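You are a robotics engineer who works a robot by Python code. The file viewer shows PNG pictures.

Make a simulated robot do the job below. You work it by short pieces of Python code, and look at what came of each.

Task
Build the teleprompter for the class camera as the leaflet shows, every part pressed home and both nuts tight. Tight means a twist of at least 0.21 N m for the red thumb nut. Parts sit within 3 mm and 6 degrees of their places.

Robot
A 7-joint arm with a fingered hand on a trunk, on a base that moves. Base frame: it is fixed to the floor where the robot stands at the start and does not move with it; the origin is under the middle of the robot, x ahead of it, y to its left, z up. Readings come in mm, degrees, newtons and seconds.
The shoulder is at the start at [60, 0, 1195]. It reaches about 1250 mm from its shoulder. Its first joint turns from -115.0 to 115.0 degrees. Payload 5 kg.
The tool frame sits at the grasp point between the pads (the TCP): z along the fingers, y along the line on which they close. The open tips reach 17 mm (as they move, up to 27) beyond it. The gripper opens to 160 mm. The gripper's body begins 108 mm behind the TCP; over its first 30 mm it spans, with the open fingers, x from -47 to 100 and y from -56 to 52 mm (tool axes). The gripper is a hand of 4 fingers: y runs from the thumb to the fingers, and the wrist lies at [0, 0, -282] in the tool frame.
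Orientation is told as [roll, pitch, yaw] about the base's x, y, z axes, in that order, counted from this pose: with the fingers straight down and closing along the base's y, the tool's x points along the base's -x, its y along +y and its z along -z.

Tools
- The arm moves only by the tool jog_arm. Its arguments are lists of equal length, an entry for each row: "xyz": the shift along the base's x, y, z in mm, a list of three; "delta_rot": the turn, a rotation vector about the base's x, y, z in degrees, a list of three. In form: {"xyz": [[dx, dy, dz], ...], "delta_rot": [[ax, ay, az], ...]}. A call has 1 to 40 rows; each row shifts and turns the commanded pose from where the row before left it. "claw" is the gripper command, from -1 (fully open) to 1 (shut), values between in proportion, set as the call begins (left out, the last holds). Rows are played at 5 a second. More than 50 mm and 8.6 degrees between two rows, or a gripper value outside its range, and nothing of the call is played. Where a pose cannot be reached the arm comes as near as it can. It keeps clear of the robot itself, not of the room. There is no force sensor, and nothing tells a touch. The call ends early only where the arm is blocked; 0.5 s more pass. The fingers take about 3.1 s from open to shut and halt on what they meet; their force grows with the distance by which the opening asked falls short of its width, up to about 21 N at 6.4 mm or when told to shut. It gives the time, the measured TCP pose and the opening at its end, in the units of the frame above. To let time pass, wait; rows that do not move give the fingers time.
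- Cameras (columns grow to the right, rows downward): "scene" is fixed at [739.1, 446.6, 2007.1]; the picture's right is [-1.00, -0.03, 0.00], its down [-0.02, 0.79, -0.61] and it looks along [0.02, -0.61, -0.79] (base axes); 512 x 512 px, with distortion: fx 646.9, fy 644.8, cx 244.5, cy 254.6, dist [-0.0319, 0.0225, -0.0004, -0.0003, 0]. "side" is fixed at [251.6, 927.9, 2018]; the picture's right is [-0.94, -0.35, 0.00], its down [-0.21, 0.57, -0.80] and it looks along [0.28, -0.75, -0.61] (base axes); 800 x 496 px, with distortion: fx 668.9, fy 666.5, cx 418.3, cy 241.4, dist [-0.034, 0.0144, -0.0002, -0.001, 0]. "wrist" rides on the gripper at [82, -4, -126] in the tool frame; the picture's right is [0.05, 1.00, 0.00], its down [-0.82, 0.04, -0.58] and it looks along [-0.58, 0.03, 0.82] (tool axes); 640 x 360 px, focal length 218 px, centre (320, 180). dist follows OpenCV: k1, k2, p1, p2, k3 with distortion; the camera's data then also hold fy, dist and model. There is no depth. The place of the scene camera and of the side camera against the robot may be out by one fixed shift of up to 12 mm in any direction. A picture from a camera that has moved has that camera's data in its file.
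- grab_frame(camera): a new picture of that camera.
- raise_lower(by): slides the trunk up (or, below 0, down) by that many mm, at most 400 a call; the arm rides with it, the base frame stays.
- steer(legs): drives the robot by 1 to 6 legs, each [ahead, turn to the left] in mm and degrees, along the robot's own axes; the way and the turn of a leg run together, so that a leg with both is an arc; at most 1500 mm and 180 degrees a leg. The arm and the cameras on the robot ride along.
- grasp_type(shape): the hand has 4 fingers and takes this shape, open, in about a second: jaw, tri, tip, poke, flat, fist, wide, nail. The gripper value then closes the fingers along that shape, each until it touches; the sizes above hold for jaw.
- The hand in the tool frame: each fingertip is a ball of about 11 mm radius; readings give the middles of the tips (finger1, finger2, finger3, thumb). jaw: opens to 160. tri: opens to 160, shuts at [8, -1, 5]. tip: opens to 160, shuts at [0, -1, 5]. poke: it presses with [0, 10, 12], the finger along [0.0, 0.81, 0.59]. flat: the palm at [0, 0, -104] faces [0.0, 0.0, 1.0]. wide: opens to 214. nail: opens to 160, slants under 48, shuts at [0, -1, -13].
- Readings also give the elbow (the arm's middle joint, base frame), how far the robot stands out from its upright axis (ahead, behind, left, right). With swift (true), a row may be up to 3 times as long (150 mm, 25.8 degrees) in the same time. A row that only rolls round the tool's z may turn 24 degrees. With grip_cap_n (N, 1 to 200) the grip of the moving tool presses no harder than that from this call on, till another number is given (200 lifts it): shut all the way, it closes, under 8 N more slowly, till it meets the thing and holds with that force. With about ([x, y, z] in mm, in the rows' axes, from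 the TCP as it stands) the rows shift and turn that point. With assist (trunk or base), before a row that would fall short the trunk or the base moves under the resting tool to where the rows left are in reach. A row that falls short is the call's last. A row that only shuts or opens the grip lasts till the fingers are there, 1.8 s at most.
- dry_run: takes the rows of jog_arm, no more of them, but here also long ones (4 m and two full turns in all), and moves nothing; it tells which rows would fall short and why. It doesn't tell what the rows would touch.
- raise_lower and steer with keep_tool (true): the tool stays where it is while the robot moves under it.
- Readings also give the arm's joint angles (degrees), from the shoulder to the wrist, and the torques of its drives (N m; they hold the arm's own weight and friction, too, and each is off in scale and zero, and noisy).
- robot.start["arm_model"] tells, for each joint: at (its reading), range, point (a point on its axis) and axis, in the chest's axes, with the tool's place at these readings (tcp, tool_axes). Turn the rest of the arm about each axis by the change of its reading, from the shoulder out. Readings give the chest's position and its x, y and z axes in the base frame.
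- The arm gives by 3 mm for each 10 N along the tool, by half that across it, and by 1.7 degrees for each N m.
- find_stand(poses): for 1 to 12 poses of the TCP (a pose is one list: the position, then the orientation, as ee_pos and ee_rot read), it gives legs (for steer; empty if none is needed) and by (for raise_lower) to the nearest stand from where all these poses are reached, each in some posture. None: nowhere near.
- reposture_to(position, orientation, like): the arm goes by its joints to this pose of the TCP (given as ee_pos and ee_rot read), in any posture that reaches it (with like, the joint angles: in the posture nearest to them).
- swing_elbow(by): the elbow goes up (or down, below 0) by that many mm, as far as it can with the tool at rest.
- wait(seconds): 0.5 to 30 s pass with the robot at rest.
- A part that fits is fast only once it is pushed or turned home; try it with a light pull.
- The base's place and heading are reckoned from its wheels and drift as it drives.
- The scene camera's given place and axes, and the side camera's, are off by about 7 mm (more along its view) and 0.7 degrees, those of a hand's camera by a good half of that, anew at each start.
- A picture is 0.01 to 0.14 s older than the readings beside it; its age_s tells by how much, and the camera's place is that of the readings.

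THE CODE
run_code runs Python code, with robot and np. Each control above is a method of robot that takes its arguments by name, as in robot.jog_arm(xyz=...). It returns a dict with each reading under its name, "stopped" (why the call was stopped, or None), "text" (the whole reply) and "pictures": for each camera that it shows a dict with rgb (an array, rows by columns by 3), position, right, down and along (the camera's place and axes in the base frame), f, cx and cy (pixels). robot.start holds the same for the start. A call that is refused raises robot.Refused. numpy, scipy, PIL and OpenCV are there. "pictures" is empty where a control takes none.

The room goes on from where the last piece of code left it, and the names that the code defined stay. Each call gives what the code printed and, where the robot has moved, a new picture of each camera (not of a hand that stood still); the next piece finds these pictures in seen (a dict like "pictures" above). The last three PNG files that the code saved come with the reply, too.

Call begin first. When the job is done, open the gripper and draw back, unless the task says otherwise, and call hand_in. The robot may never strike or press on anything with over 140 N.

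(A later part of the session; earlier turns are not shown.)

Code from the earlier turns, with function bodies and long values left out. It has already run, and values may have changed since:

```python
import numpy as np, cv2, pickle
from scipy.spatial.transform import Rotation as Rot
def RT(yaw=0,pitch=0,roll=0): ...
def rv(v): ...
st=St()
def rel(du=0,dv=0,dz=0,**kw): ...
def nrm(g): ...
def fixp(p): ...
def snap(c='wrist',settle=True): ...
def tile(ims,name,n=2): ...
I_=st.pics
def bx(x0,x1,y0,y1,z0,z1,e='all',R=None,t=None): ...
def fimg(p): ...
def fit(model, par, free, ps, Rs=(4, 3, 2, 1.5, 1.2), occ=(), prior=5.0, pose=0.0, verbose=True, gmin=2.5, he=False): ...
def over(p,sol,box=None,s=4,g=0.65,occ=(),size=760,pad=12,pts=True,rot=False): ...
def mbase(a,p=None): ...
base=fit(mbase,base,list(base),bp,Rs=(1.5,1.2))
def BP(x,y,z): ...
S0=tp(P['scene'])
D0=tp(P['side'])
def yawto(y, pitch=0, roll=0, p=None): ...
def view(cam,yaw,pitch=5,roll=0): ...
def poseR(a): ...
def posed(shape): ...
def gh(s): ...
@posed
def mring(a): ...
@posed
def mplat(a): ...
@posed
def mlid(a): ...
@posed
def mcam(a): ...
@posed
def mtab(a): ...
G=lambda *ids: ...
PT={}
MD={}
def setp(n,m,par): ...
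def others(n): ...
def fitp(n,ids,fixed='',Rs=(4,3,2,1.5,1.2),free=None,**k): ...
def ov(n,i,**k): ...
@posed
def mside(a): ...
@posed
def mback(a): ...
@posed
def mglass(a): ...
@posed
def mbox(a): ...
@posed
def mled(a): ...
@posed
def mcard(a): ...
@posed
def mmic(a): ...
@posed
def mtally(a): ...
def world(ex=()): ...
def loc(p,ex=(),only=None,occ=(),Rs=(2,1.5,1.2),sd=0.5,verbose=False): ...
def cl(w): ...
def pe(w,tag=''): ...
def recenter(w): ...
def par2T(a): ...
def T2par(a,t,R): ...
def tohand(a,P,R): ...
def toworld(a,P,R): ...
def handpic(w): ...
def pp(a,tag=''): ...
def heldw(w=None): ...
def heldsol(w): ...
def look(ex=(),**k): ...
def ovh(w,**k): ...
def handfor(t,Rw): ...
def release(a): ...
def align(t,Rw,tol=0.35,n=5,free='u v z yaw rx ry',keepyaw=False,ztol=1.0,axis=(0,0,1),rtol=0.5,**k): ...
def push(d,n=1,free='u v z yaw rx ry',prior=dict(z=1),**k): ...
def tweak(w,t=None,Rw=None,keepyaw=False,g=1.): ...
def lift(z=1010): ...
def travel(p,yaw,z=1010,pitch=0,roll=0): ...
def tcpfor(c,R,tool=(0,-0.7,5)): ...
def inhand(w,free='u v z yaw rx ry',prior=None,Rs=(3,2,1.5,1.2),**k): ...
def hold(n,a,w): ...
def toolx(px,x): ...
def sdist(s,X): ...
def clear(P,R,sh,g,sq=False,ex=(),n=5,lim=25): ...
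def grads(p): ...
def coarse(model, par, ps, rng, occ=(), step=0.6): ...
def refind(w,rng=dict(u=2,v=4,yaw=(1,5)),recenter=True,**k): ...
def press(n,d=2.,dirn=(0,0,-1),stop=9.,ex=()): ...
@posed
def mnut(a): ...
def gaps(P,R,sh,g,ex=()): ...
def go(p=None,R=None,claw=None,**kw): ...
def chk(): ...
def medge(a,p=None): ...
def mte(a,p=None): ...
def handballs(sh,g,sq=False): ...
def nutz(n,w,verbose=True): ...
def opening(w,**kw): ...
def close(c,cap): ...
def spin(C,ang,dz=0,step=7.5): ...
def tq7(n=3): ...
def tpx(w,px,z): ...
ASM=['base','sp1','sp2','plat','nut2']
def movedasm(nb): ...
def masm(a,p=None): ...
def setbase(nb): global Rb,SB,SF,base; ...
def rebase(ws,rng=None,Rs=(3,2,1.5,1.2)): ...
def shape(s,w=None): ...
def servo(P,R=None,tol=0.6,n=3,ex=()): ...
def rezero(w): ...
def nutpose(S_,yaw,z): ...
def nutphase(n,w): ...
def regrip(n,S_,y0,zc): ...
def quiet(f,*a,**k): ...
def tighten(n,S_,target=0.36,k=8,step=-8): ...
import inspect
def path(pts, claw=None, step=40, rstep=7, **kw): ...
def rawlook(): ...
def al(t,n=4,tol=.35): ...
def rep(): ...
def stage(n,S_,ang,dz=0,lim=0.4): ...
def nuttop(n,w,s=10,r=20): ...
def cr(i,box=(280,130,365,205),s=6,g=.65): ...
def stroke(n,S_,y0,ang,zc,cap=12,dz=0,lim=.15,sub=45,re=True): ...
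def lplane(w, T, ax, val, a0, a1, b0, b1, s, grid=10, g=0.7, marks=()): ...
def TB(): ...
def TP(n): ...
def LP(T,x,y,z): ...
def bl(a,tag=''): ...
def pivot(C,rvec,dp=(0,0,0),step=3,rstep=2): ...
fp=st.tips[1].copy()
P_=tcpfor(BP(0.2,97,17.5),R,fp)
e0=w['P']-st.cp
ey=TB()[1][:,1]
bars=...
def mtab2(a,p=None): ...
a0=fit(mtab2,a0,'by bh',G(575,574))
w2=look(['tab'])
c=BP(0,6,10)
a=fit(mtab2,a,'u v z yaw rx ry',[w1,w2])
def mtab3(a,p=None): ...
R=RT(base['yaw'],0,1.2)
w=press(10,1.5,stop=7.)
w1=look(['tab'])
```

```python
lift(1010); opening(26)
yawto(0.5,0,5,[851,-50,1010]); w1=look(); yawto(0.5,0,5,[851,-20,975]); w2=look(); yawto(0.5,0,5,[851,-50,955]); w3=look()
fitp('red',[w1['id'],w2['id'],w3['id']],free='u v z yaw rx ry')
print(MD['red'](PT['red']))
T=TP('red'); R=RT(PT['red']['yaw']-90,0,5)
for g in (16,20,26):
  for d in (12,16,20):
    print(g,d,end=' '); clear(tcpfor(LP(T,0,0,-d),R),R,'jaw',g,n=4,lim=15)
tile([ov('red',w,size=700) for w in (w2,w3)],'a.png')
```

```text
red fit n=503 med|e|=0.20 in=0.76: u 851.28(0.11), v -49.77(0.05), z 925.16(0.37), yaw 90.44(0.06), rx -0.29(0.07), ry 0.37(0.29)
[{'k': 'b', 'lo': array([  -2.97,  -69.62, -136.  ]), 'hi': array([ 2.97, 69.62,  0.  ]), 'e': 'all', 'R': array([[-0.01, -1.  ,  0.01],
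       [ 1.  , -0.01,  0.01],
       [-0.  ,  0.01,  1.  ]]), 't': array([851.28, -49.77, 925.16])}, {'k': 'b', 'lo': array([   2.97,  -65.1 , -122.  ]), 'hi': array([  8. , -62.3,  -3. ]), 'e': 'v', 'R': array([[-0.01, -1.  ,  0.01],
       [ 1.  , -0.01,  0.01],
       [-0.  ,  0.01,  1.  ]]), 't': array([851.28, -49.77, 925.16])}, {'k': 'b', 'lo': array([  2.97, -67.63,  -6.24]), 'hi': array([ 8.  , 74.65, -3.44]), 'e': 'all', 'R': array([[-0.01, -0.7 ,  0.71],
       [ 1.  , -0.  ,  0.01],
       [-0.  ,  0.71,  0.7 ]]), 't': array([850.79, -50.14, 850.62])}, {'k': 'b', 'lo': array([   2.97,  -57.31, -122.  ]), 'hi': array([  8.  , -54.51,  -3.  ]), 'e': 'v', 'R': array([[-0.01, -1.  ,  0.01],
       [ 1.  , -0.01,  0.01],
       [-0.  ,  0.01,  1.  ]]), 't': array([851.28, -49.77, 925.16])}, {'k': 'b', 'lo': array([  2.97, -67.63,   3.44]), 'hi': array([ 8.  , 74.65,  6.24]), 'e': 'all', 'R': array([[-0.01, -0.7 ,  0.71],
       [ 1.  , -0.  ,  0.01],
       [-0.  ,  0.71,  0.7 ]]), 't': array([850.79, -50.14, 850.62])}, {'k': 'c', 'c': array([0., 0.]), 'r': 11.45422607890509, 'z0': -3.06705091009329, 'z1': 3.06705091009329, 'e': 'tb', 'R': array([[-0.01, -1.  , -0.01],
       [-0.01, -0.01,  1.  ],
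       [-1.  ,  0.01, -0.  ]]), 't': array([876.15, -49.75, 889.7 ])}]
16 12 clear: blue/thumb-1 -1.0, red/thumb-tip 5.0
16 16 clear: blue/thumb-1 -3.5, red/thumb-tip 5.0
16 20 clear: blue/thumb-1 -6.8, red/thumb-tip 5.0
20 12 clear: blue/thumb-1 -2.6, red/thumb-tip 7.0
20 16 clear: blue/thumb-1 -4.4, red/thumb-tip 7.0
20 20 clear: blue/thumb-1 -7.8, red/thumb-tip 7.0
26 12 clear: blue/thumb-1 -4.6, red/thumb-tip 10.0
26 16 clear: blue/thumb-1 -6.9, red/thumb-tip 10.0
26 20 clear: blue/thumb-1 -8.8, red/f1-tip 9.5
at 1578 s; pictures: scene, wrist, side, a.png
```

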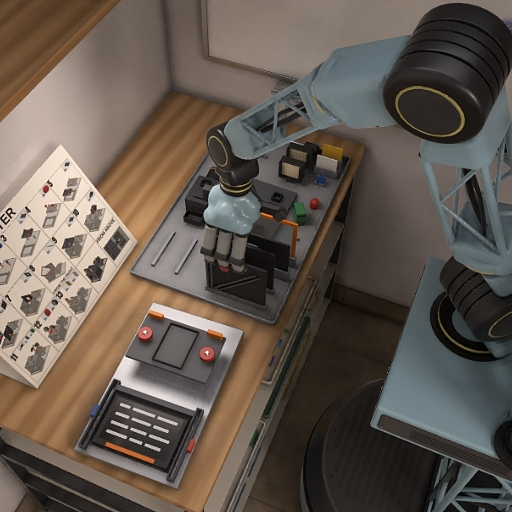

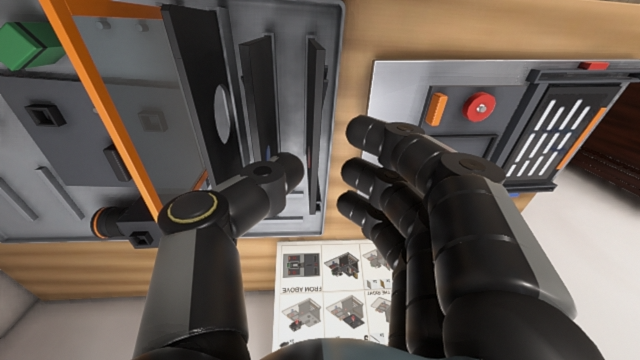

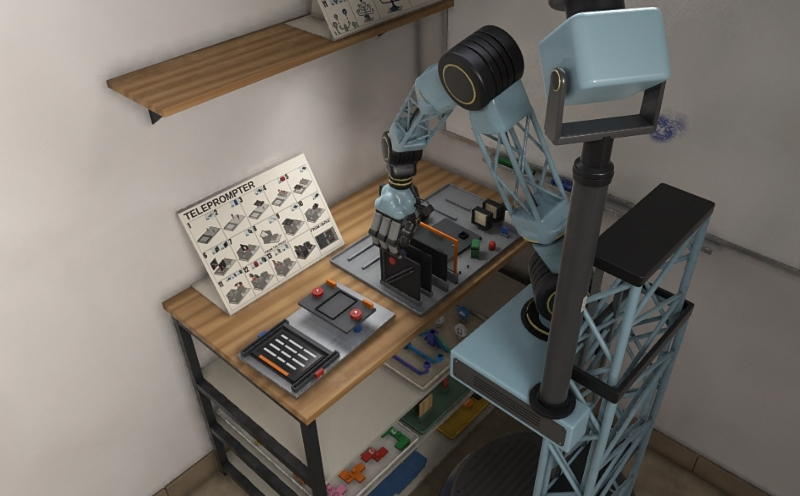

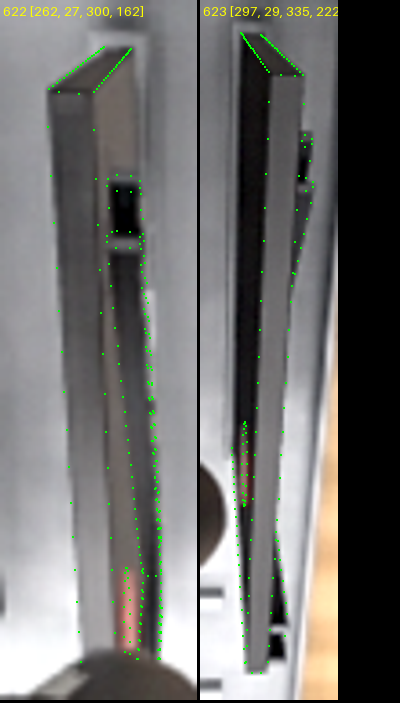

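```python
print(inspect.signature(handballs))
hb=handballs('jaw',14,False)
import collections
try:
    C_,r_,n_=hb
    for nm in sorted(set(n_)):
        i=[k for k,x in enumerate(n_) if x==nm]; 
        if nm.startswith(('thumb','f2')): print(nm,C_[i[0]].round(1),C_[i[-1]].round(1),r_[i[0]],r_[i[-1]])
except Exception as e: print(e,hb)
for roll in (5,0,-5):
  R=RT(PT['red']['yaw']-90,0,roll)
  for g,dy in ((12,0),(14,2),(14,0)):
    for d in (9,12,15):
      print(roll,g,dy,d,end=' '); clear(tcpfor(LP(T,dy,0,-d),R),R,'jaw',g,n=4,lim=15)
for y in (180,):
  for roll in (5,0):
    R=RT(PT['red']['yaw']-90+y,0,roll)
    for d in (9,12,15): print(y,roll,d,end=' '); clear(tcpfor(LP(T,0,0,-d),R),R,'jaw',14,n=4,lim=15)
```

```text
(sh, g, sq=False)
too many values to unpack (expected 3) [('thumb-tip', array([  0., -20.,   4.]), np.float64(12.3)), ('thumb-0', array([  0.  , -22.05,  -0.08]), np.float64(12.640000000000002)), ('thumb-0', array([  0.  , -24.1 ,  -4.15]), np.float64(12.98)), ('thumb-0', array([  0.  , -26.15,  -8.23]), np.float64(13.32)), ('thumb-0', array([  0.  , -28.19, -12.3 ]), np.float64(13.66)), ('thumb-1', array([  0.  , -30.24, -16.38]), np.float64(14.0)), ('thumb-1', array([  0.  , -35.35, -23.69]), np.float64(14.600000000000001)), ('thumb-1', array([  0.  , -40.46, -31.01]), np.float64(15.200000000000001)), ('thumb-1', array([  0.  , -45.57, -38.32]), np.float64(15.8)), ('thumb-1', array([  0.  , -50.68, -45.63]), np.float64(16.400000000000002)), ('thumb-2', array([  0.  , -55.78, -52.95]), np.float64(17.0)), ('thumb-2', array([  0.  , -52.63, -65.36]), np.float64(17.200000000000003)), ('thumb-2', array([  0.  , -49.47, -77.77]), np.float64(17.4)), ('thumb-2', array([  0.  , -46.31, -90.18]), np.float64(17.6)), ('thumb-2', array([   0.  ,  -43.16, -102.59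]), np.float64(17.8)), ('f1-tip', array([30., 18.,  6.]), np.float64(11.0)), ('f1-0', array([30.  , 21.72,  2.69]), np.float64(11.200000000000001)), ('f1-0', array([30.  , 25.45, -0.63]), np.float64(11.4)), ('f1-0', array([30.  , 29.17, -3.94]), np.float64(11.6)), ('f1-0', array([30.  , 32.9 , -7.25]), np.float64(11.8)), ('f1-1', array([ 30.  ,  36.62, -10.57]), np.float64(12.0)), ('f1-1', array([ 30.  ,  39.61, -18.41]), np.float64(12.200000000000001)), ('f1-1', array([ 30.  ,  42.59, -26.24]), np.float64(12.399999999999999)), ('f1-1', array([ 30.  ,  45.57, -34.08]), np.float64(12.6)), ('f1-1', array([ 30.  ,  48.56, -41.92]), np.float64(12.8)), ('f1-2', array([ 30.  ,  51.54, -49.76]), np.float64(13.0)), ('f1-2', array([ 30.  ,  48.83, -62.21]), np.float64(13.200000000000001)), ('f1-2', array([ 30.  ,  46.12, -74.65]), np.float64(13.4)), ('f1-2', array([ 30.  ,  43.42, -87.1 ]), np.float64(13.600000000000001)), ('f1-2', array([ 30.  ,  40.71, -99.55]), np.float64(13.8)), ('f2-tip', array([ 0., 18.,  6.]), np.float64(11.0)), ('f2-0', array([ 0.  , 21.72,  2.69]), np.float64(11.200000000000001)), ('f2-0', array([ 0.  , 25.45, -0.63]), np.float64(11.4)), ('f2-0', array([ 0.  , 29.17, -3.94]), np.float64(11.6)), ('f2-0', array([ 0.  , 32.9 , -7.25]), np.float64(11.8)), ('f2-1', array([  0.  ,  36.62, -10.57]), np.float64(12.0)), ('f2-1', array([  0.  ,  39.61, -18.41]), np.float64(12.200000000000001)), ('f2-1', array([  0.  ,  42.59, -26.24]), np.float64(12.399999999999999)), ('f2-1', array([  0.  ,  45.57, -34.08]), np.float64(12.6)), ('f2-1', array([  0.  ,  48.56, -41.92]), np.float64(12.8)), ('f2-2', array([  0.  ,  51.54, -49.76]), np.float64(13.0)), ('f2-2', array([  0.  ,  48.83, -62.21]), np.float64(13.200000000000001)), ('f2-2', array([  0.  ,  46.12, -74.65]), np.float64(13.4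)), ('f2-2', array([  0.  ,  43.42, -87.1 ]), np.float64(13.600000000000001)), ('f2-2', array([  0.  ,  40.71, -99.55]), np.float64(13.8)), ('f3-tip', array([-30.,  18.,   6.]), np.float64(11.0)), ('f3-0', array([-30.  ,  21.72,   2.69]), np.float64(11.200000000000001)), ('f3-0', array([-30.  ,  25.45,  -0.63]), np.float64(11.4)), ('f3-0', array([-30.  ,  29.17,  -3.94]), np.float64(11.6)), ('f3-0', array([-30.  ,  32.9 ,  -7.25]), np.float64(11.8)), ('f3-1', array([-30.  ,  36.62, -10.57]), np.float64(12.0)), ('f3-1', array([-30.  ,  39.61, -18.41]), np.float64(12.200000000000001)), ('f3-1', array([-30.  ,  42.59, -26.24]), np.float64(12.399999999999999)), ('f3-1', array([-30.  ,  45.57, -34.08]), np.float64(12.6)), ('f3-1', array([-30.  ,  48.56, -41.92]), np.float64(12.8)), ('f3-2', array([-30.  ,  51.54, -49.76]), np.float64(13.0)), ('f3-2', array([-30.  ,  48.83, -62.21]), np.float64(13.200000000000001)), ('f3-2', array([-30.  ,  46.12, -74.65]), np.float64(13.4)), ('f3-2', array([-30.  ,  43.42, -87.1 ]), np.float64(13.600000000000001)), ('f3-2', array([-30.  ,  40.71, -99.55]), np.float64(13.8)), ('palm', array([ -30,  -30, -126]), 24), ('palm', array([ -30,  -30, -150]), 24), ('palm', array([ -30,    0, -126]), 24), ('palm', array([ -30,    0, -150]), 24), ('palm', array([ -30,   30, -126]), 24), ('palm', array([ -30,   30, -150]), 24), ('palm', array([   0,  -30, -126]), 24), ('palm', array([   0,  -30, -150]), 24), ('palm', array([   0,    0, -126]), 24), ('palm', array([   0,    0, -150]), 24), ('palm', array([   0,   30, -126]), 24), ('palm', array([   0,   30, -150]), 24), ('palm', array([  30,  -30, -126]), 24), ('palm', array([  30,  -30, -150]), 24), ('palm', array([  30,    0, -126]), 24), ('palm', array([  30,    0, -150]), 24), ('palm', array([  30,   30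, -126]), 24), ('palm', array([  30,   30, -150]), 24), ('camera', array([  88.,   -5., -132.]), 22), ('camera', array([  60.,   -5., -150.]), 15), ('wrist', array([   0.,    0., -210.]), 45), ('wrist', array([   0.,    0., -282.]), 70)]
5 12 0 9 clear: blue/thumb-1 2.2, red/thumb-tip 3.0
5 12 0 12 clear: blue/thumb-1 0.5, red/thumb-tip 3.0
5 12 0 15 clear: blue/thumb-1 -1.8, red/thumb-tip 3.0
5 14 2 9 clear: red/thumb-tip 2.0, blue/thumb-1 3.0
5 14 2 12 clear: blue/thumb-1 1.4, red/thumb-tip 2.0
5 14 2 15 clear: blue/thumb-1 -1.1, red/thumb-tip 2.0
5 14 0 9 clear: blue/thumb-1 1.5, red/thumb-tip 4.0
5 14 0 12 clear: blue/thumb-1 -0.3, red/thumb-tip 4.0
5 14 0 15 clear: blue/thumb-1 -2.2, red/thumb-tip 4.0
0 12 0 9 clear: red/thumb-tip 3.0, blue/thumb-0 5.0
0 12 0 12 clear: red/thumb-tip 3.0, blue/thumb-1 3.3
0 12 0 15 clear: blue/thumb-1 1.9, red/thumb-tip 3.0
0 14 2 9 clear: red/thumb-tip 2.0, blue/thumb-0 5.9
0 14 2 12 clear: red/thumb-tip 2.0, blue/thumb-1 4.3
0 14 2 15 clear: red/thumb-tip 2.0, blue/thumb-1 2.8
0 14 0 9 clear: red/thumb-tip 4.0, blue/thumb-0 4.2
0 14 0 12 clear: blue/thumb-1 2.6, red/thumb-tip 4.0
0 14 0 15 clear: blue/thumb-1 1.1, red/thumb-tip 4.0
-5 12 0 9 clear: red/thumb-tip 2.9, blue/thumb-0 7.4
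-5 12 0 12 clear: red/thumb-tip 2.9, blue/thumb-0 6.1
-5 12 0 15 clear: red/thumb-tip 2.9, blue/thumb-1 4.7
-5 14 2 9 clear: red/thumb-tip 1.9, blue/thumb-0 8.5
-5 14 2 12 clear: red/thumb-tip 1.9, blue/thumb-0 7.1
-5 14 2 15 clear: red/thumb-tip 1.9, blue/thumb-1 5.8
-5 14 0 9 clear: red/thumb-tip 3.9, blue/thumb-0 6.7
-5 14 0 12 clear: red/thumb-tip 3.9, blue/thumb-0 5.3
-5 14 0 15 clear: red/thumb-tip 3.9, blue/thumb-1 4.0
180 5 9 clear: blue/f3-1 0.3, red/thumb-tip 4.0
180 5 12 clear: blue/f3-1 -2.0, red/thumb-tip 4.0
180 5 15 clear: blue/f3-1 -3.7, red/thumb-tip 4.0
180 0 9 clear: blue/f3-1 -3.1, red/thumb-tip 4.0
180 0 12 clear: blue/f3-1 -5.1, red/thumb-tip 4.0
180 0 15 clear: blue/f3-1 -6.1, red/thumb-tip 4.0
at 1578 s; pictures: none, as the robot has not moved
```

```python
def approach(P_,R,allow,up=16,tol=.5,ex=(),step=5):
    w=servo(P_+[0,0,up],R,n=3,tol=tol,ex=ex); st.allow=set(allow)
    go(st.cp+(P_+[0,0,up*.35]-w['P']),step=step); w=look(ex); go(st.cp+(P_-w['P']),step=4); w=look(ex); pe(w); print('miss',(P_-w['P']).round(2)); st.w=w; return w
opening(14); print(st.tips); R=RT(PT['red']['yaw']-90,0,2.5); P_=tcpfor(LP(T,1.3,0,-11.5),R)
w=approach(P_,R,['red'],up=27)
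go(st.cp+(tcpfor(LP(T,0,0,-11.5),R)-w['P']),step=3)
close(0,8); w=look(['red']); print(st.gap,st.tips); close(0,200); w=look(['red']); print(st.gap,st.tips); pe(w); fitp('red',[w['id']],free='u v yaw rx ry',prior=1.)
hold('red',PT['red'],w)
tile([ovh(w)],'a.png')
```

```text
[[ 30.5  17.5   5.5]
 [ -0.3  17.3   5.8]
 [-30.2  16.9   6.1]
 [  0.  -17.7   3.8]]
  servo 624 [ -2.91  -1.18 -10.49] [-2.03  0.03 -0.27]
  servo 625 [ 0.1   0.37 -0.83] [-0.28 -0.04 -0.28]
  servo 626 [0.04 0.46 0.28] [0.2  0.19 0.24]
Traceback (most recent call last):
  File "code142", line 5, in <module>
    w=approach(P_,R,['red'],up=27)
  File "code142", line 3, in approach
    go(st.cp+(P_+[0,0,up*.35]-w['P']),step=step); w=look(ex); go(st.cp+(P_-w['P']),step=4); w=look(ex); pe(w); print('miss',(P_-w['P']).round(2)); st.w=w; return w
                                                              ~~^^^^^^^^^^^^^^^^^^^^^^^^^^
RuntimeError: path would touch: (np.float64(-0.6061974937492174), 'blue', 'thumb-1') at [848.33 -50.64 917.1 ]
at 1583 s; pictures: scene, wrist, side
```

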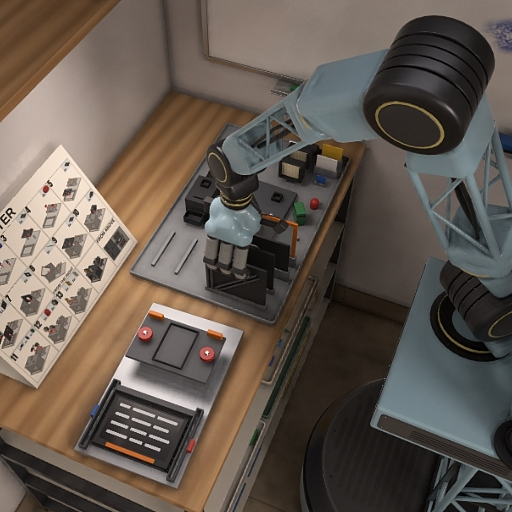

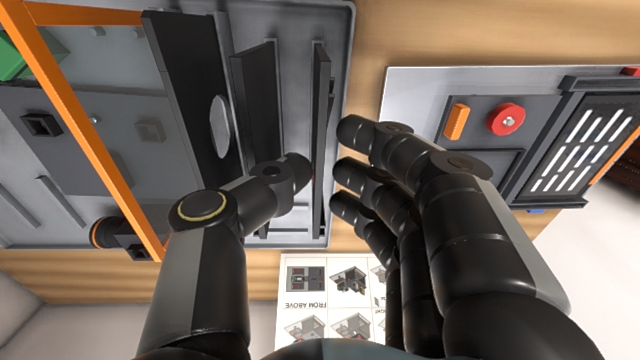

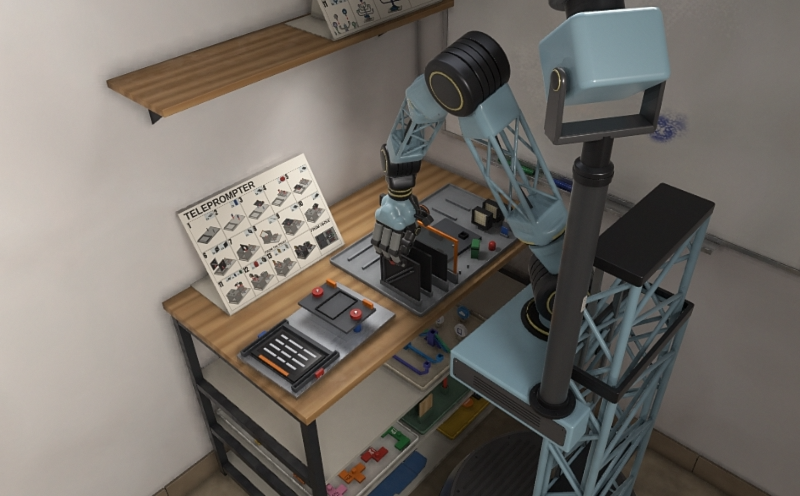

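```python
w=look(); pe(w); print(P_); clear(P_,w['R'],'jaw',st.gap,n=4); 
go_chk=go
def go(p=None,R=None,claw=None,**kw):
    # collision check done at the seen pose: shift by the last seen offset when close to where it was seen
    return go_chk(p,R,claw,**kw)
st.allow={'red','blue'}
go(st.cp+(P_-w['P']),step=4); w=look(); pe(w); print('miss',P_-w['P']); clear(w['P'],w['R'],'jaw',st.gap,n=4)
go(st.cp+(tcpfor(LP(T,0,0,-11.5),R)-w['P']),step=3)
close(0,8); w=look(['red']); print(st.gap,st.tips); close(0,200); w=look(['red']); print(st.gap,st.tips); pe(w); fitp('red',[w['id']],free='u v yaw rx ry',prior=1.)
hold('red',PT['red'],w)
tile([ovh(w)],'a.png')
```

```text
628 P [851.06 -47.88 928.3 ] ypr [ 0.19 -0.16  2.31] P-cp [2.85 2.58 1.63] read-P [ 0.1  -0.38 -0.1 ] gap 14.0
[851.19 -48.04 918.68]
clear: blue/thumb-1 2.6, red/thumb-tip 2.8
 629 P [851.24 -47.46 918.02] ypr [ 0.19 -0.16  2.3 ] P-cp [2.9  3.16 0.97] read-P [-0.18  1.31  0.08] gap 14.0
miss [-0.05 -0.59  0.66]
clear: red/thumb-tip 2.2, blue/thumb-1 2.8
3.4 [[ 30.1   9.4   5.9]
 [  0.1  11.6   6. ]
 [-30.6  10.3   6.8]
 [ -0.2 -14.5   3.5]]
2.1 [[ 30.1   9.4   5.9]
 [ -0.1   9.8   6.2]
 [-30.   10.5   6.7]
 [  0.5 -13.8   3.2]]
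 631 P [851.12 -48.65 917.98] ypr [ 0.23 -0.14  2.35] P-cp [2.82 3.85 0.26] read-P [-0.23  1.58  0.32] gap 2.1
red fit n=97 med|e|=0.20 in=0.76: u 851.30(0.14), v -49.52(0.08), yaw 90.24(0.08), rx -0.23(0.18), ry 0.25(0.25)
in hand u 0.19 v -0.57 z 7.21 yaw 90.01 rx -2.58 ry 0.39
at 1590 s; pictures: scene, wrist, side, a.png
```

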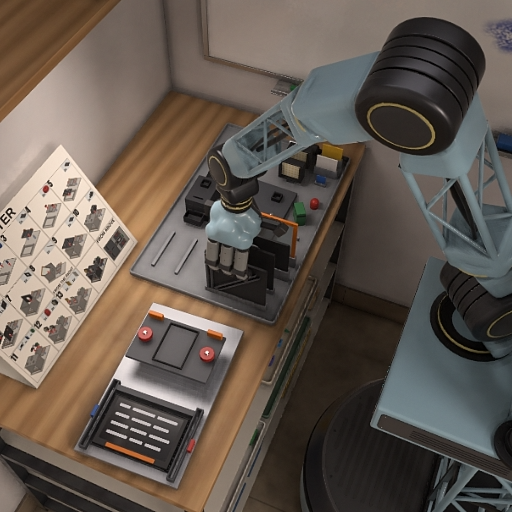

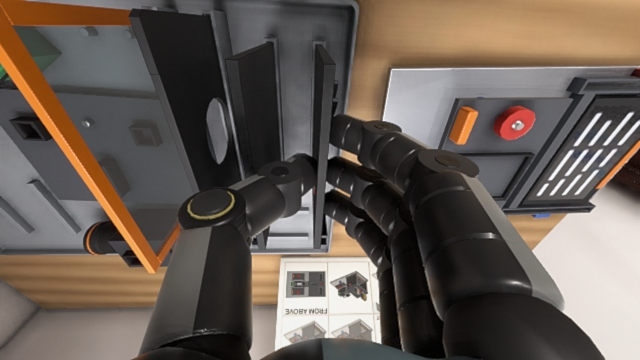

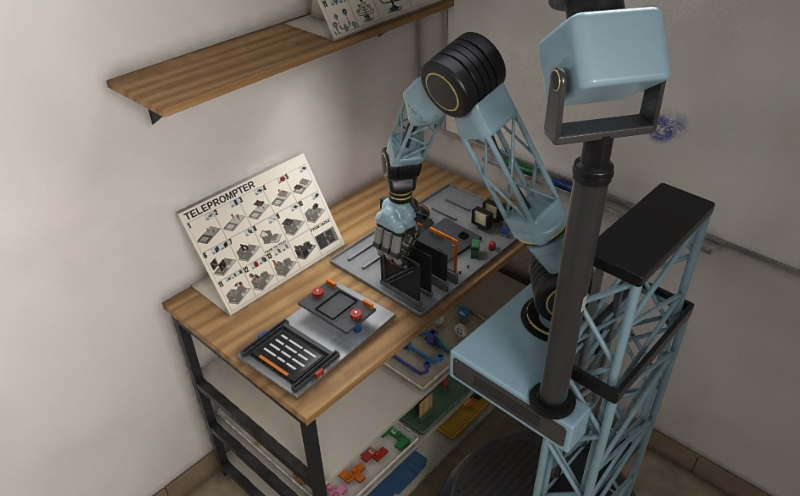

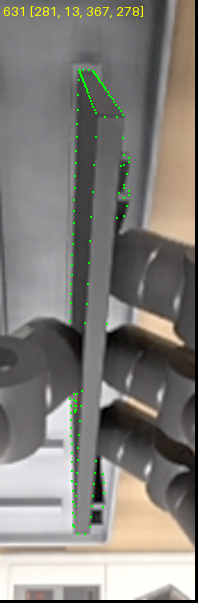

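```python
go(st.cp+[0,0,20],step=5); w=look(); inhand(w,prior=dict(z=1)); pp(heldw(w)); print(st.gap)
go(st.cp+[0,8,75],step=15); st.allow=set(); w=look(); inhand(w,prior=dict(z=1)); pp(heldw(w)); print(st.gap)
yawto(base['yaw']-90,0,2.5,BP(-91,0,215)); w=look(); inhand(w,prior=dict(z=1)); bl(heldw(w)); print(st.gap)
s=snap('scene'); d=snap('side')
tile([ovh(w),over(s,heldsol(w),g='auto',size=600),over(d,heldsol(w),g='auto',size=600)],'a.png',n=3)
```

```text
fit n=124 med|e|=0.13 in=0.82: u 0.20(0.12), v 0.14(0.07), z 6.98(0.39), yaw 89.73(0.07), rx -5.45(0.07), ry 0.38(0.14)
 u 851.21 v -49.98 z 947.26 yaw 89.92 rx -3.13 ry 0.23
2.1
fit n=120 med|e|=0.23 in=0.74: u -0.77(0.22), v -0.77(0.09), z 6.94(0.76), yaw 90.20(0.09), rx -5.22(0.08), ry 0.43(0.16)
 u 851.24 v -41.43 z 1021.35 yaw 90.41 rx -2.90 ry 0.31
2.9
fit n=116 med|e|=0.25 in=0.65: u -0.98(0.14), v -1.11(0.10), z 7.12(0.39), yaw 89.68(0.11), rx -5.46(0.07), ry 0.34(0.16)
 local [-87.73   4.25 225.12] rot [0.12 3.37 0.31]
2.9
at 1597 s; pictures: scene, wrist, side, a.png
```

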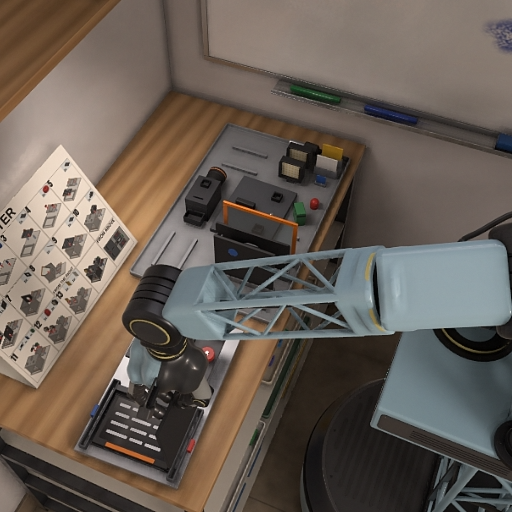

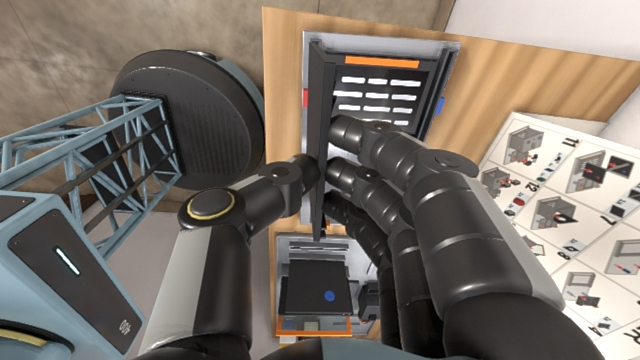

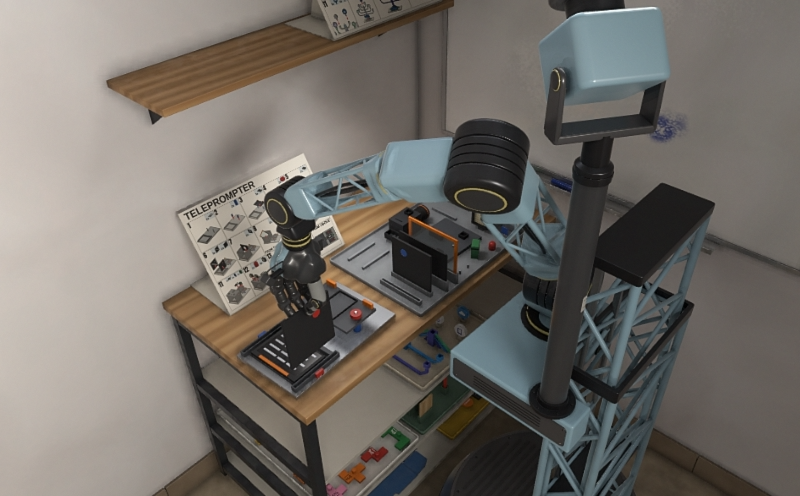

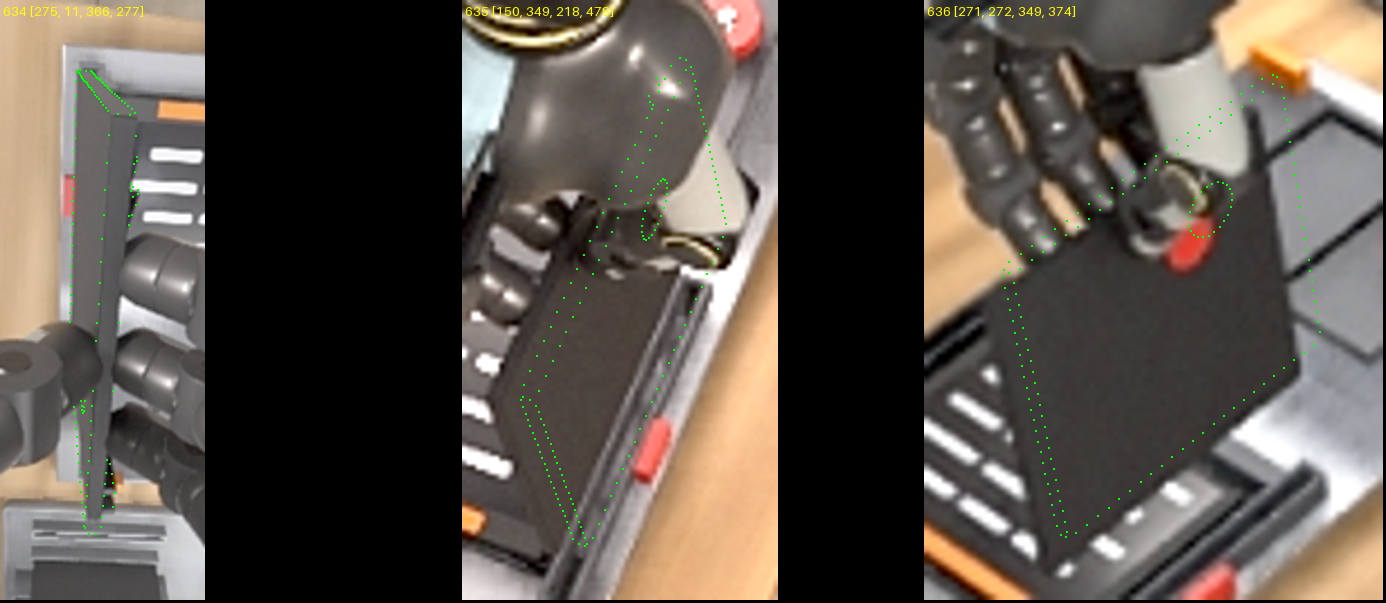

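```python
print({k:(np.round(v,3) if k!='rgb' else 0) for k,v in S0.items()}); print({k:(np.round(v,3) if k!='rgb' and not isinstance(v,str) else 0) for k,v in s.items()}) if False else None
for k in s:
    if k!='rgb': print(k,s[k],S0.get(k))
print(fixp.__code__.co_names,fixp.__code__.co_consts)
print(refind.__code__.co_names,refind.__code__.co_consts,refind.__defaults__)
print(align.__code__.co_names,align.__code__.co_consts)
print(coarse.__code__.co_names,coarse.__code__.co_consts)
```

```text
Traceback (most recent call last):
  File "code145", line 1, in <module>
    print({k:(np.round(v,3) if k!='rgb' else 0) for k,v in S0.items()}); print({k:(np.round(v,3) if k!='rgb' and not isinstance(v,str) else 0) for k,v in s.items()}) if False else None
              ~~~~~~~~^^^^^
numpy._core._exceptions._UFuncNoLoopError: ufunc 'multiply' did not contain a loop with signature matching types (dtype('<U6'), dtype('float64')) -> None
at 1597 s; pictures: none, as the robot has not moved
```

```python
for k in s:
    if k!='rgb': print(k,s[k],'|',S0.get(k))
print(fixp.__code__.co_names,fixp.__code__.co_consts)
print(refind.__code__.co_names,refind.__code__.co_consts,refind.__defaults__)
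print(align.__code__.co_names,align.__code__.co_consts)
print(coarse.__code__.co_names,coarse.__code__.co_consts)
```

```text
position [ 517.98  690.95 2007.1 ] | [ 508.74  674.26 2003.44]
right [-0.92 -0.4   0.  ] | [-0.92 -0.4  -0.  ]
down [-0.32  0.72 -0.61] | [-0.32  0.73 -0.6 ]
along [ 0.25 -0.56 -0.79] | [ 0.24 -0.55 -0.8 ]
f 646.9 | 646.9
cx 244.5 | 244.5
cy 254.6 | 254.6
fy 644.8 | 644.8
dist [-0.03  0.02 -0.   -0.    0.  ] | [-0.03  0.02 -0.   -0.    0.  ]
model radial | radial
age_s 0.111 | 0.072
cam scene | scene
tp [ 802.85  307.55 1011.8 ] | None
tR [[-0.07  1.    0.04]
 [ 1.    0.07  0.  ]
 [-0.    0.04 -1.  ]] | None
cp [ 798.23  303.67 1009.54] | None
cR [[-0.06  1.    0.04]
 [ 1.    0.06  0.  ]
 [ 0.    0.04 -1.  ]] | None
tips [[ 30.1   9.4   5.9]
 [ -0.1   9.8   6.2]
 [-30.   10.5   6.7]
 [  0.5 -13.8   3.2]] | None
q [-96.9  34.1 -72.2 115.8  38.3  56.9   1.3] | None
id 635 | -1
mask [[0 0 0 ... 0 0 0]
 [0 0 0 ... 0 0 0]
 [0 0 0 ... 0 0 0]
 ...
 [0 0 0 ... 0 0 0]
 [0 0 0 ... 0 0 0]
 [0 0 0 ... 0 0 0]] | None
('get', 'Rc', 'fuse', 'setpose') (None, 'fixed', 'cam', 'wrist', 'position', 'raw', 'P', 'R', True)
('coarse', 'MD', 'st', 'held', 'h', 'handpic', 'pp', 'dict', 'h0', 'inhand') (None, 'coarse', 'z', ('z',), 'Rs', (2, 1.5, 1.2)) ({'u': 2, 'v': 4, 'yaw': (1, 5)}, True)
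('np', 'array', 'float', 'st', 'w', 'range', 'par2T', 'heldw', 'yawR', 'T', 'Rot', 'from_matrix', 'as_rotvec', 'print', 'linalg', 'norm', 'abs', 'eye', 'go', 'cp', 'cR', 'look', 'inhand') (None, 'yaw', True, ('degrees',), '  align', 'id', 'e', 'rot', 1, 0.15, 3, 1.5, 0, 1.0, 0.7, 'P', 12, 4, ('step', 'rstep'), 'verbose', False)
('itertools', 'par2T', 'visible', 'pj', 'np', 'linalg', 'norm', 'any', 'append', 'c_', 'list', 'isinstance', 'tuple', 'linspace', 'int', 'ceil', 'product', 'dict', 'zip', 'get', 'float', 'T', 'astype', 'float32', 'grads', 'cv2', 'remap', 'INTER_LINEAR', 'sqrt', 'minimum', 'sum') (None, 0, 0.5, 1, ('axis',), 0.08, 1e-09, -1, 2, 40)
at 1597 s; pictures: none, as the robot has not moved
```

```python
def calib(p):
    c=S0 if p['cam']=='scene' else D0
    for k in ('position','right','down','along'): p[k]=np.array(c[k]).copy()
    return p
def fsnap(): return calib(snap('scene')),calib(snap('side'))
calib(s); calib(d)
h=coarse(MD['red'],st.h,[handpic(w)],dict(z=8,ry=(1,5))); pp(h)
st.h0=dict(h); st.h=h; inhand(w,prior=dict(z=3)); bl(heldw(w))
tile([ovh(w,size=700),over(s,heldsol(w)+MD['base'](PT['base']),g='auto',size=700,box=(70,330,250,490)),over(d,heldsol(w)+MD['base'](PT['base']),g='auto',size=700,box=(230,260,400,400))],'a.png',n=3)
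```

```text
u -0.98 v -1.11 z 3.12 yaw 89.68 rx -5.46 ry 0.84
fit n=115 med|e|=0.18 in=0.74: u -0.49(0.15), v -0.87(0.09), z 1.95(0.59), yaw 89.65(0.09), rx -5.64(0.07), ry 0.66(0.24)
 local [-87.29   3.74 219.98] rot [0.43 3.56 0.28]
at 1597 s; pictures: none, as the robot has not moved
```

```python
for i in (631,632,633,634):
    h=coarse(MD['red'],dict(st.h,rx=-5.5 if i>631 else -2.6,z=5),[handpic(I_[i])],dict(z=6,v=1.5)); h=fit(MD['red'],h,'u v z yaw rx ry',[handpic(I_[i])],Rs=(2,1.5,1.2),prior=dict(u=2,v=2,z=2,yaw=2,rx=2,ry=2))
tile([cr(i,(300,190,345,262),5) for i in (631,632,633,634)]+[over(d,heldsol(w)+MD['base'](PT['base']),g='auto',size=500,box=(230,260,400,400))],'a.png',n=5)
```

```text
fit n=121 med|e|=0.18 in=0.79: u 0.08(0.19), v -0.56(0.07), z 7.39(0.48), yaw 90.04(0.07), rx -2.66(0.07), ry 0.34(0.17)
fit n=124 med|e|=0.13 in=0.81: u 0.19(0.12), v 0.14(0.07), z 7.05(0.45), yaw 89.72(0.07), rx -5.46(0.07), ry 0.39(0.14)
fit n=121 med|e|=0.18 in=0.71: u 0.10(0.15), v -0.54(0.08), z 1.09(0.83), yaw 89.81(0.08), rx -5.42(0.08), ry 0.64(0.15)
fit n=115 med|e|=0.17 in=0.75: u -0.22(0.15), v -0.82(0.09), z -0.31(0.58), yaw 89.71(0.09), rx -5.71(0.07), ry 0.70(0.23)
at 1597 s; pictures: none, as the robot has not moved
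```

```python
tile([cr(i,(300,190,345,262),5) for i in (631,632,633,634)],'a.png',n=4)
st.h['h']=139.4; st.h['z']=1.; 
tile([over(s,heldsol(w)+MD['base'](PT['base']),g='auto',size=700,box=(100,360,240,490)),over(d,heldsol(w)+MD['base'](PT['base']),g='auto',size=700,box=(250,280,370,400))],'b.png',n=2)
```

```text
at 1597 s; pictures: a.png, b.png
```

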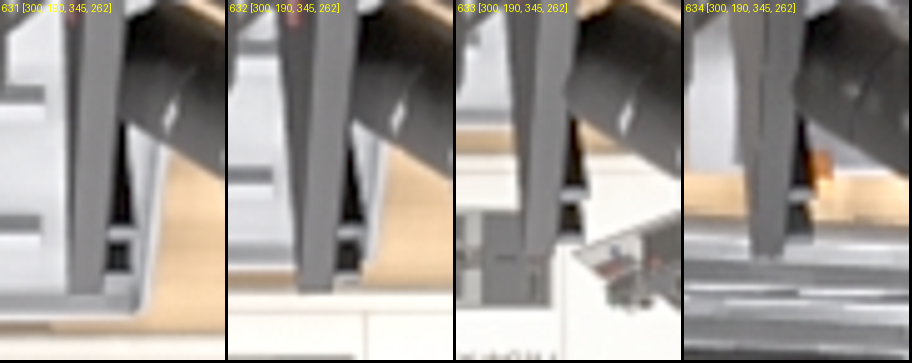

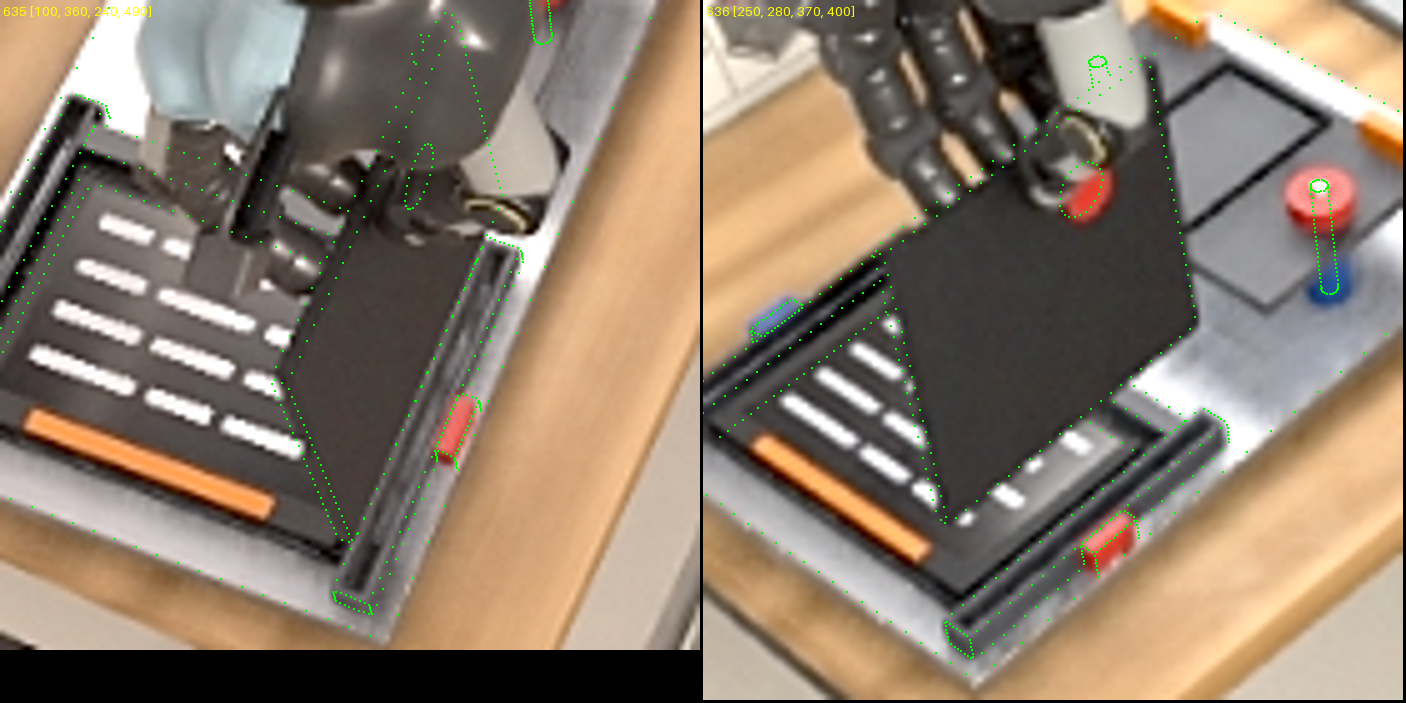

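```python
def alignb(pl,tb,rot=(0,0,0),n=4,tol=.35,rtol=.3,ztol=1.,w=None,prior=None,free='u v z yaw rx ry',step=15,gain=1.):
    # bring the held part's local point pl to base-local point tb, with base-local rotation rot
    Tb=TB(); Rw=Tb[1]@rv(rot); t=BP(*tb)
    for i in range(n+1):
        if w is None: w=look(); inhand(w,free=free,prior=prior,verbose=False)
        tc,Rc_=par2T(heldw(w)); c=tc+Rc_@np.array(pl,float); e=t-c; r=Rot.from_matrix(Rw@Rc_.T).as_rotvec(degrees=True)
        print('  ab',w['id'],'e',(Tb[1].T@e).round(2),'r',(Tb[1].T@r).round(2),'hz %.1f'%st.h['z'],st.gap)
        if i==n or (np.linalg.norm(e[:2])<tol and abs(e[2])<ztol and np.linalg.norm(r)<rtol): break
        g=gain if np.linalg.norm(e)>1.5 else .8*gain; gr=gain if np.linalg.norm(r)>1 else .7*gain
        dR=rv(r*gr); Pn=c+e*g+dR@(w['P']-c); go(st.cp+(Pn-w['P']),dR@st.cR,step=step,rstep=3); w=None
    st.w=w; return w
def heldl(w,pl=(0,0,0)):
    tc,Rc_=par2T(heldw(w)); Tb=TB(); return Tb[1].T@(tc+Rc_@np.array(pl,float)-Tb[0]),Rot.from_matrix(Tb[1].T@Rc_).as_rotvec(degrees=True)
st.h0=dict(st.h)
w=alignb((0,0,-139.5),(-91,0,18),w=w,n=3,prior=dict(z=.5))
tile([ovh(w,size=700),cr(w,(290,10,350,80),9)],'a.png')
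```

```text
ab 634 e [  4.91  -4.78 -61.79] r [-0.43 -3.56 -0.28] hz 1.0 2.9
  ab 637 e [1.78 0.06 1.14] r [-0.09  0.02  0.05] hz 1.0 2.5
  ab 638 e [-0.77  0.2   0.2 ] r [0.19 0.08 0.23] hz 1.0 2.5
  ab 639 e [ 0.94 -0.77 -0.21] r [-0.28 -0.38 -0.04] hz 0.9 2.5
at 1602 s; pictures: scene, wrist, side, a.png
```

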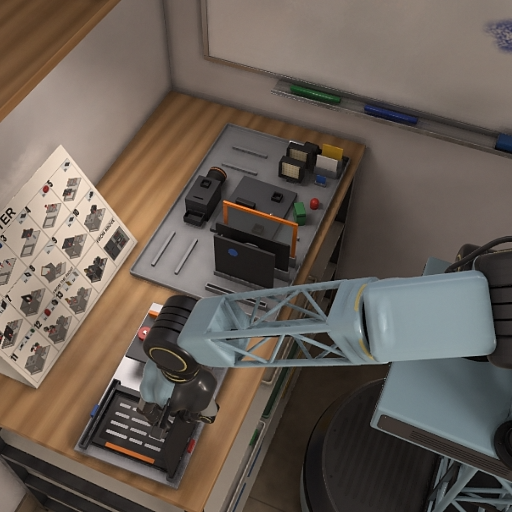

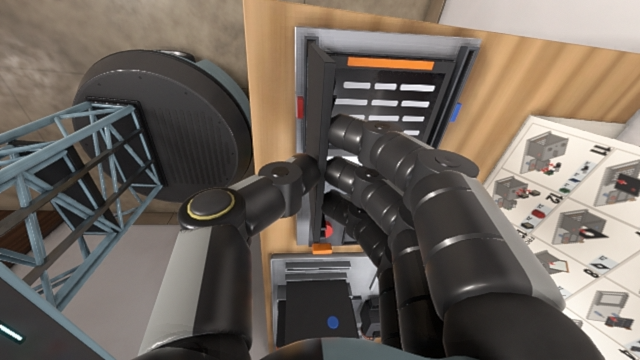

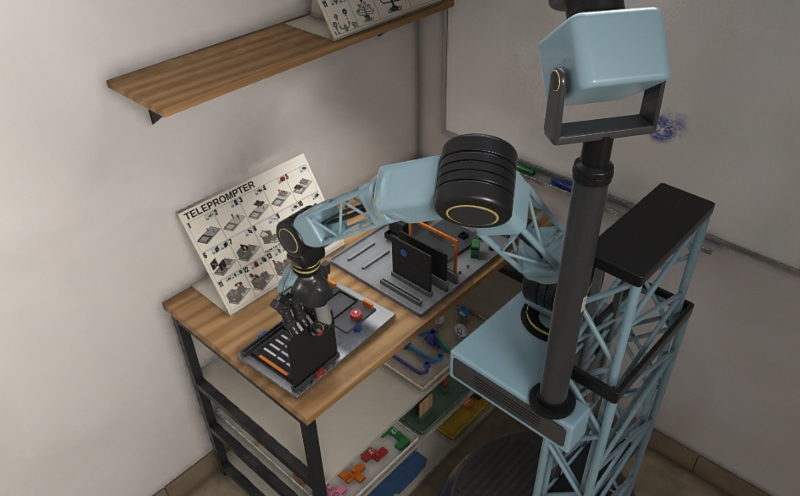

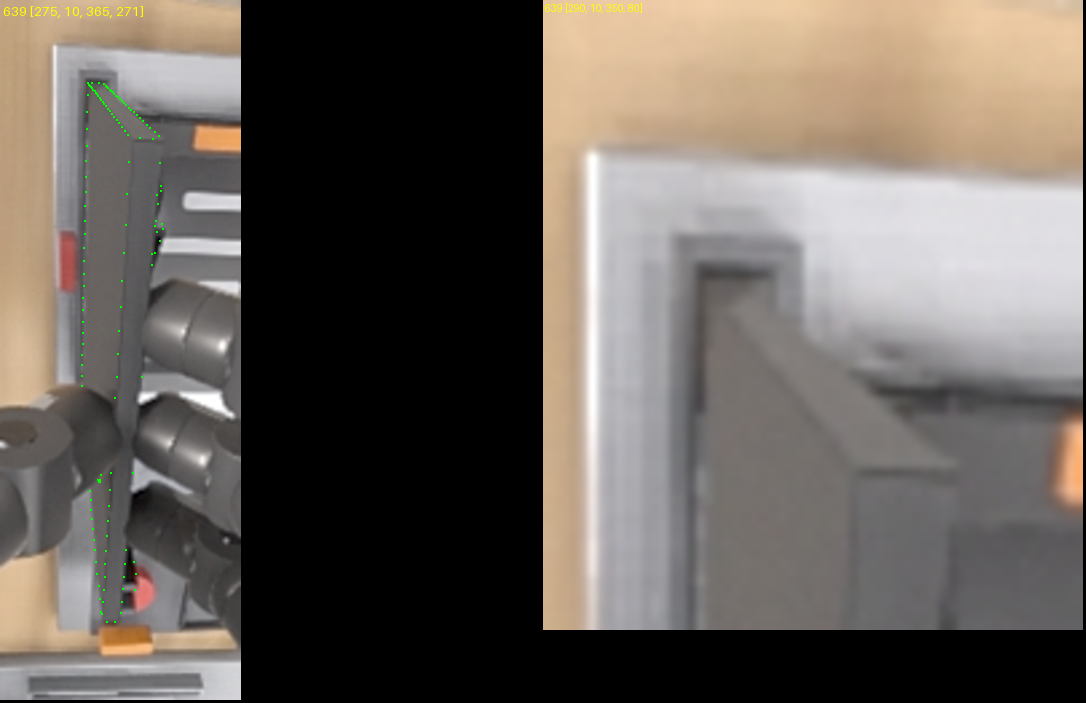

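```python
def sink(ds,pl,stop=2.0,dirn=(0,0,-1),prior=None,free='u v z yaw rx ry',hz=None,step=4):
    dirn=np.array(dirn,float); e0=st.w['P']-st.cp
    for dd in ds:
        go(st.cp+dirn*dd,step=step); w=look(); inhand(w,free=free,prior=prior or dict(z=2),verbose=False); l,r=heldl(w,pl); g=w['P']-st.cp-e0
        print(w['id'],'pt',l.round(1),'rot',r.round(1),'give',g.round(1),'hz %.1f'%st.h['z'],st.gap,st.tq[[1,3]])
        if -g@dirn>stop or (hz is not None and st.h['z']>hz): break
    return w
go(st.cp+TB()[1]@[.5,-.5,0],step=3); st.w=look()
w=sink([3,3,3,3,3,2,2],(0,0,-139.5),hz=3.5)
```

```text
641 pt [-91.5   0.3  13.4] rot [ 0.2  0.4 -0.1] give [ 0.3  0.3 -1.4] hz -0.4 2.5 [-26.16 -10.92]
642 pt [-91.2   0.5  10.6] rot [ 0.3  0.4 -0.1] give [ 0.4  0.3 -1.6] hz -0.0 2.5 [-26.3  -10.96]
643 pt [-91.    0.7   7.8] rot [ 0.7  0.1 -0. ] give [-0.  -0.5 -1.3] hz -0.1 2.5 [-26.19 -10.7 ]
644 pt [-91.1   0.5   5.2] rot [ 1.  0. -0.] give [-0.2 -1.5 -0.8] hz -0.2 2.5 [-25.79 -10.6 ]
645 pt [-90.7   0.    2. ] rot [ 0.9 -0.3 -0.1] give [-0.6 -1.7 -1. ] hz -0.2 2.5 [-24.81  -9.21]
646 pt [-90.6   1.6   1.4] rot [ 0.5 -0.2 -0. ] give [-0.2  0.7 -0.3] hz 0.6 2.6 [-24.23  -7.51]
647 pt [-90.5   0.1   0.5] rot [-0.1 -0.2 -0.1] give [-0.1  0.8  1.4] hz -0.1 2.9 [-24.16  -6.7 ]
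at 1611 s; pictures: scene, wrist, side
```

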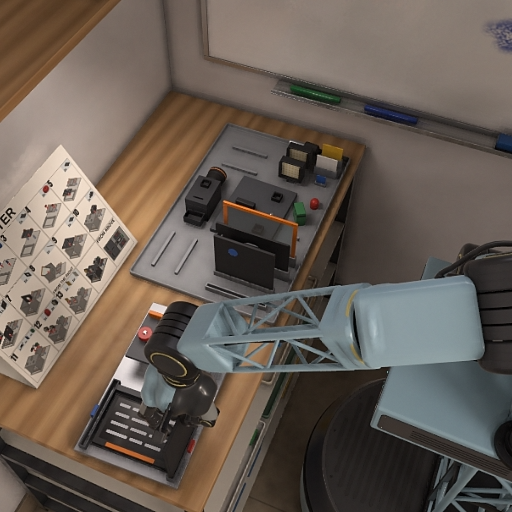

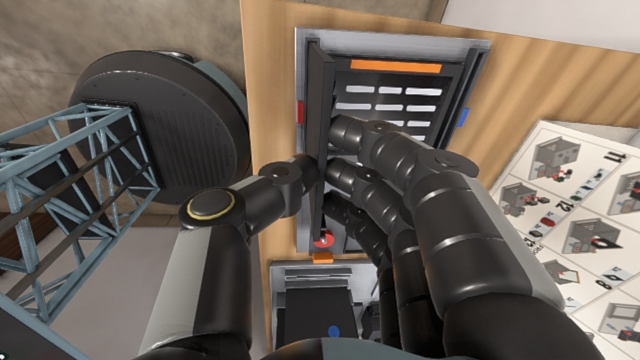

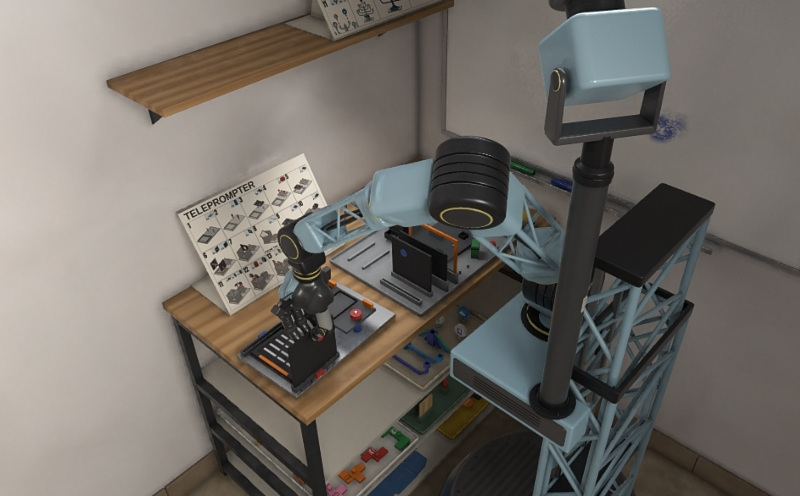

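```python
w=sink([1.5,1.5,1.5],(0,0,-139.5),stop=5,hz=6)
a=heldw(w); opening(24,grip_cap_n=200); release(a); st.allow={'red'}; rel(dz=30,step=8); st.allow=set()
w1=look(['red']); yawto(base['yaw'],0,0,BP(-40,0,190)); w2=look(['red']); yawto(base['yaw']-180,0,0,BP(-60,0,190)); w3=look(['red'])
fitp('red',[w1['id'],w2['id'],w3['id']],free='u v z yaw rx ry'); bl(PT['red'])
tile([ov('red',x,size=520) for x in (w1,w2,w3)],'a.png',n=3)
```

```text
648 pt [-90.6   0.1   0.5] rot [-0.1 -0.2 -0.1] give [-0.1 -0.1  1.5] hz -0.1 2.7 [-23.05  -6.78]
649 pt [-91.    0.1   0.9] rot [-0.2 -0.2 -0.2] give [-0.8  0.1  3.4] hz -0.2 3.1 [-21.2   -3.87]
650 pt [-90.8   0.2   1.4] rot [-0.2 -0.2 -0.1] give [-0.3  0.1  4.6] hz 0.6 3.7 [-20.5   -4.43]
red fit n=403 med|e|=0.27 in=0.59: u 798.04(0.06), v 304.17(0.14), z 933.92(0.22), yaw 3.52(0.05), rx -0.23(0.15), ry 0.03(0.08)
 local [-91.16   0.52 139.38] rot [-0.23  0.05  0.03]
at 1627 s; pictures: scene, wrist, side, a.png
```

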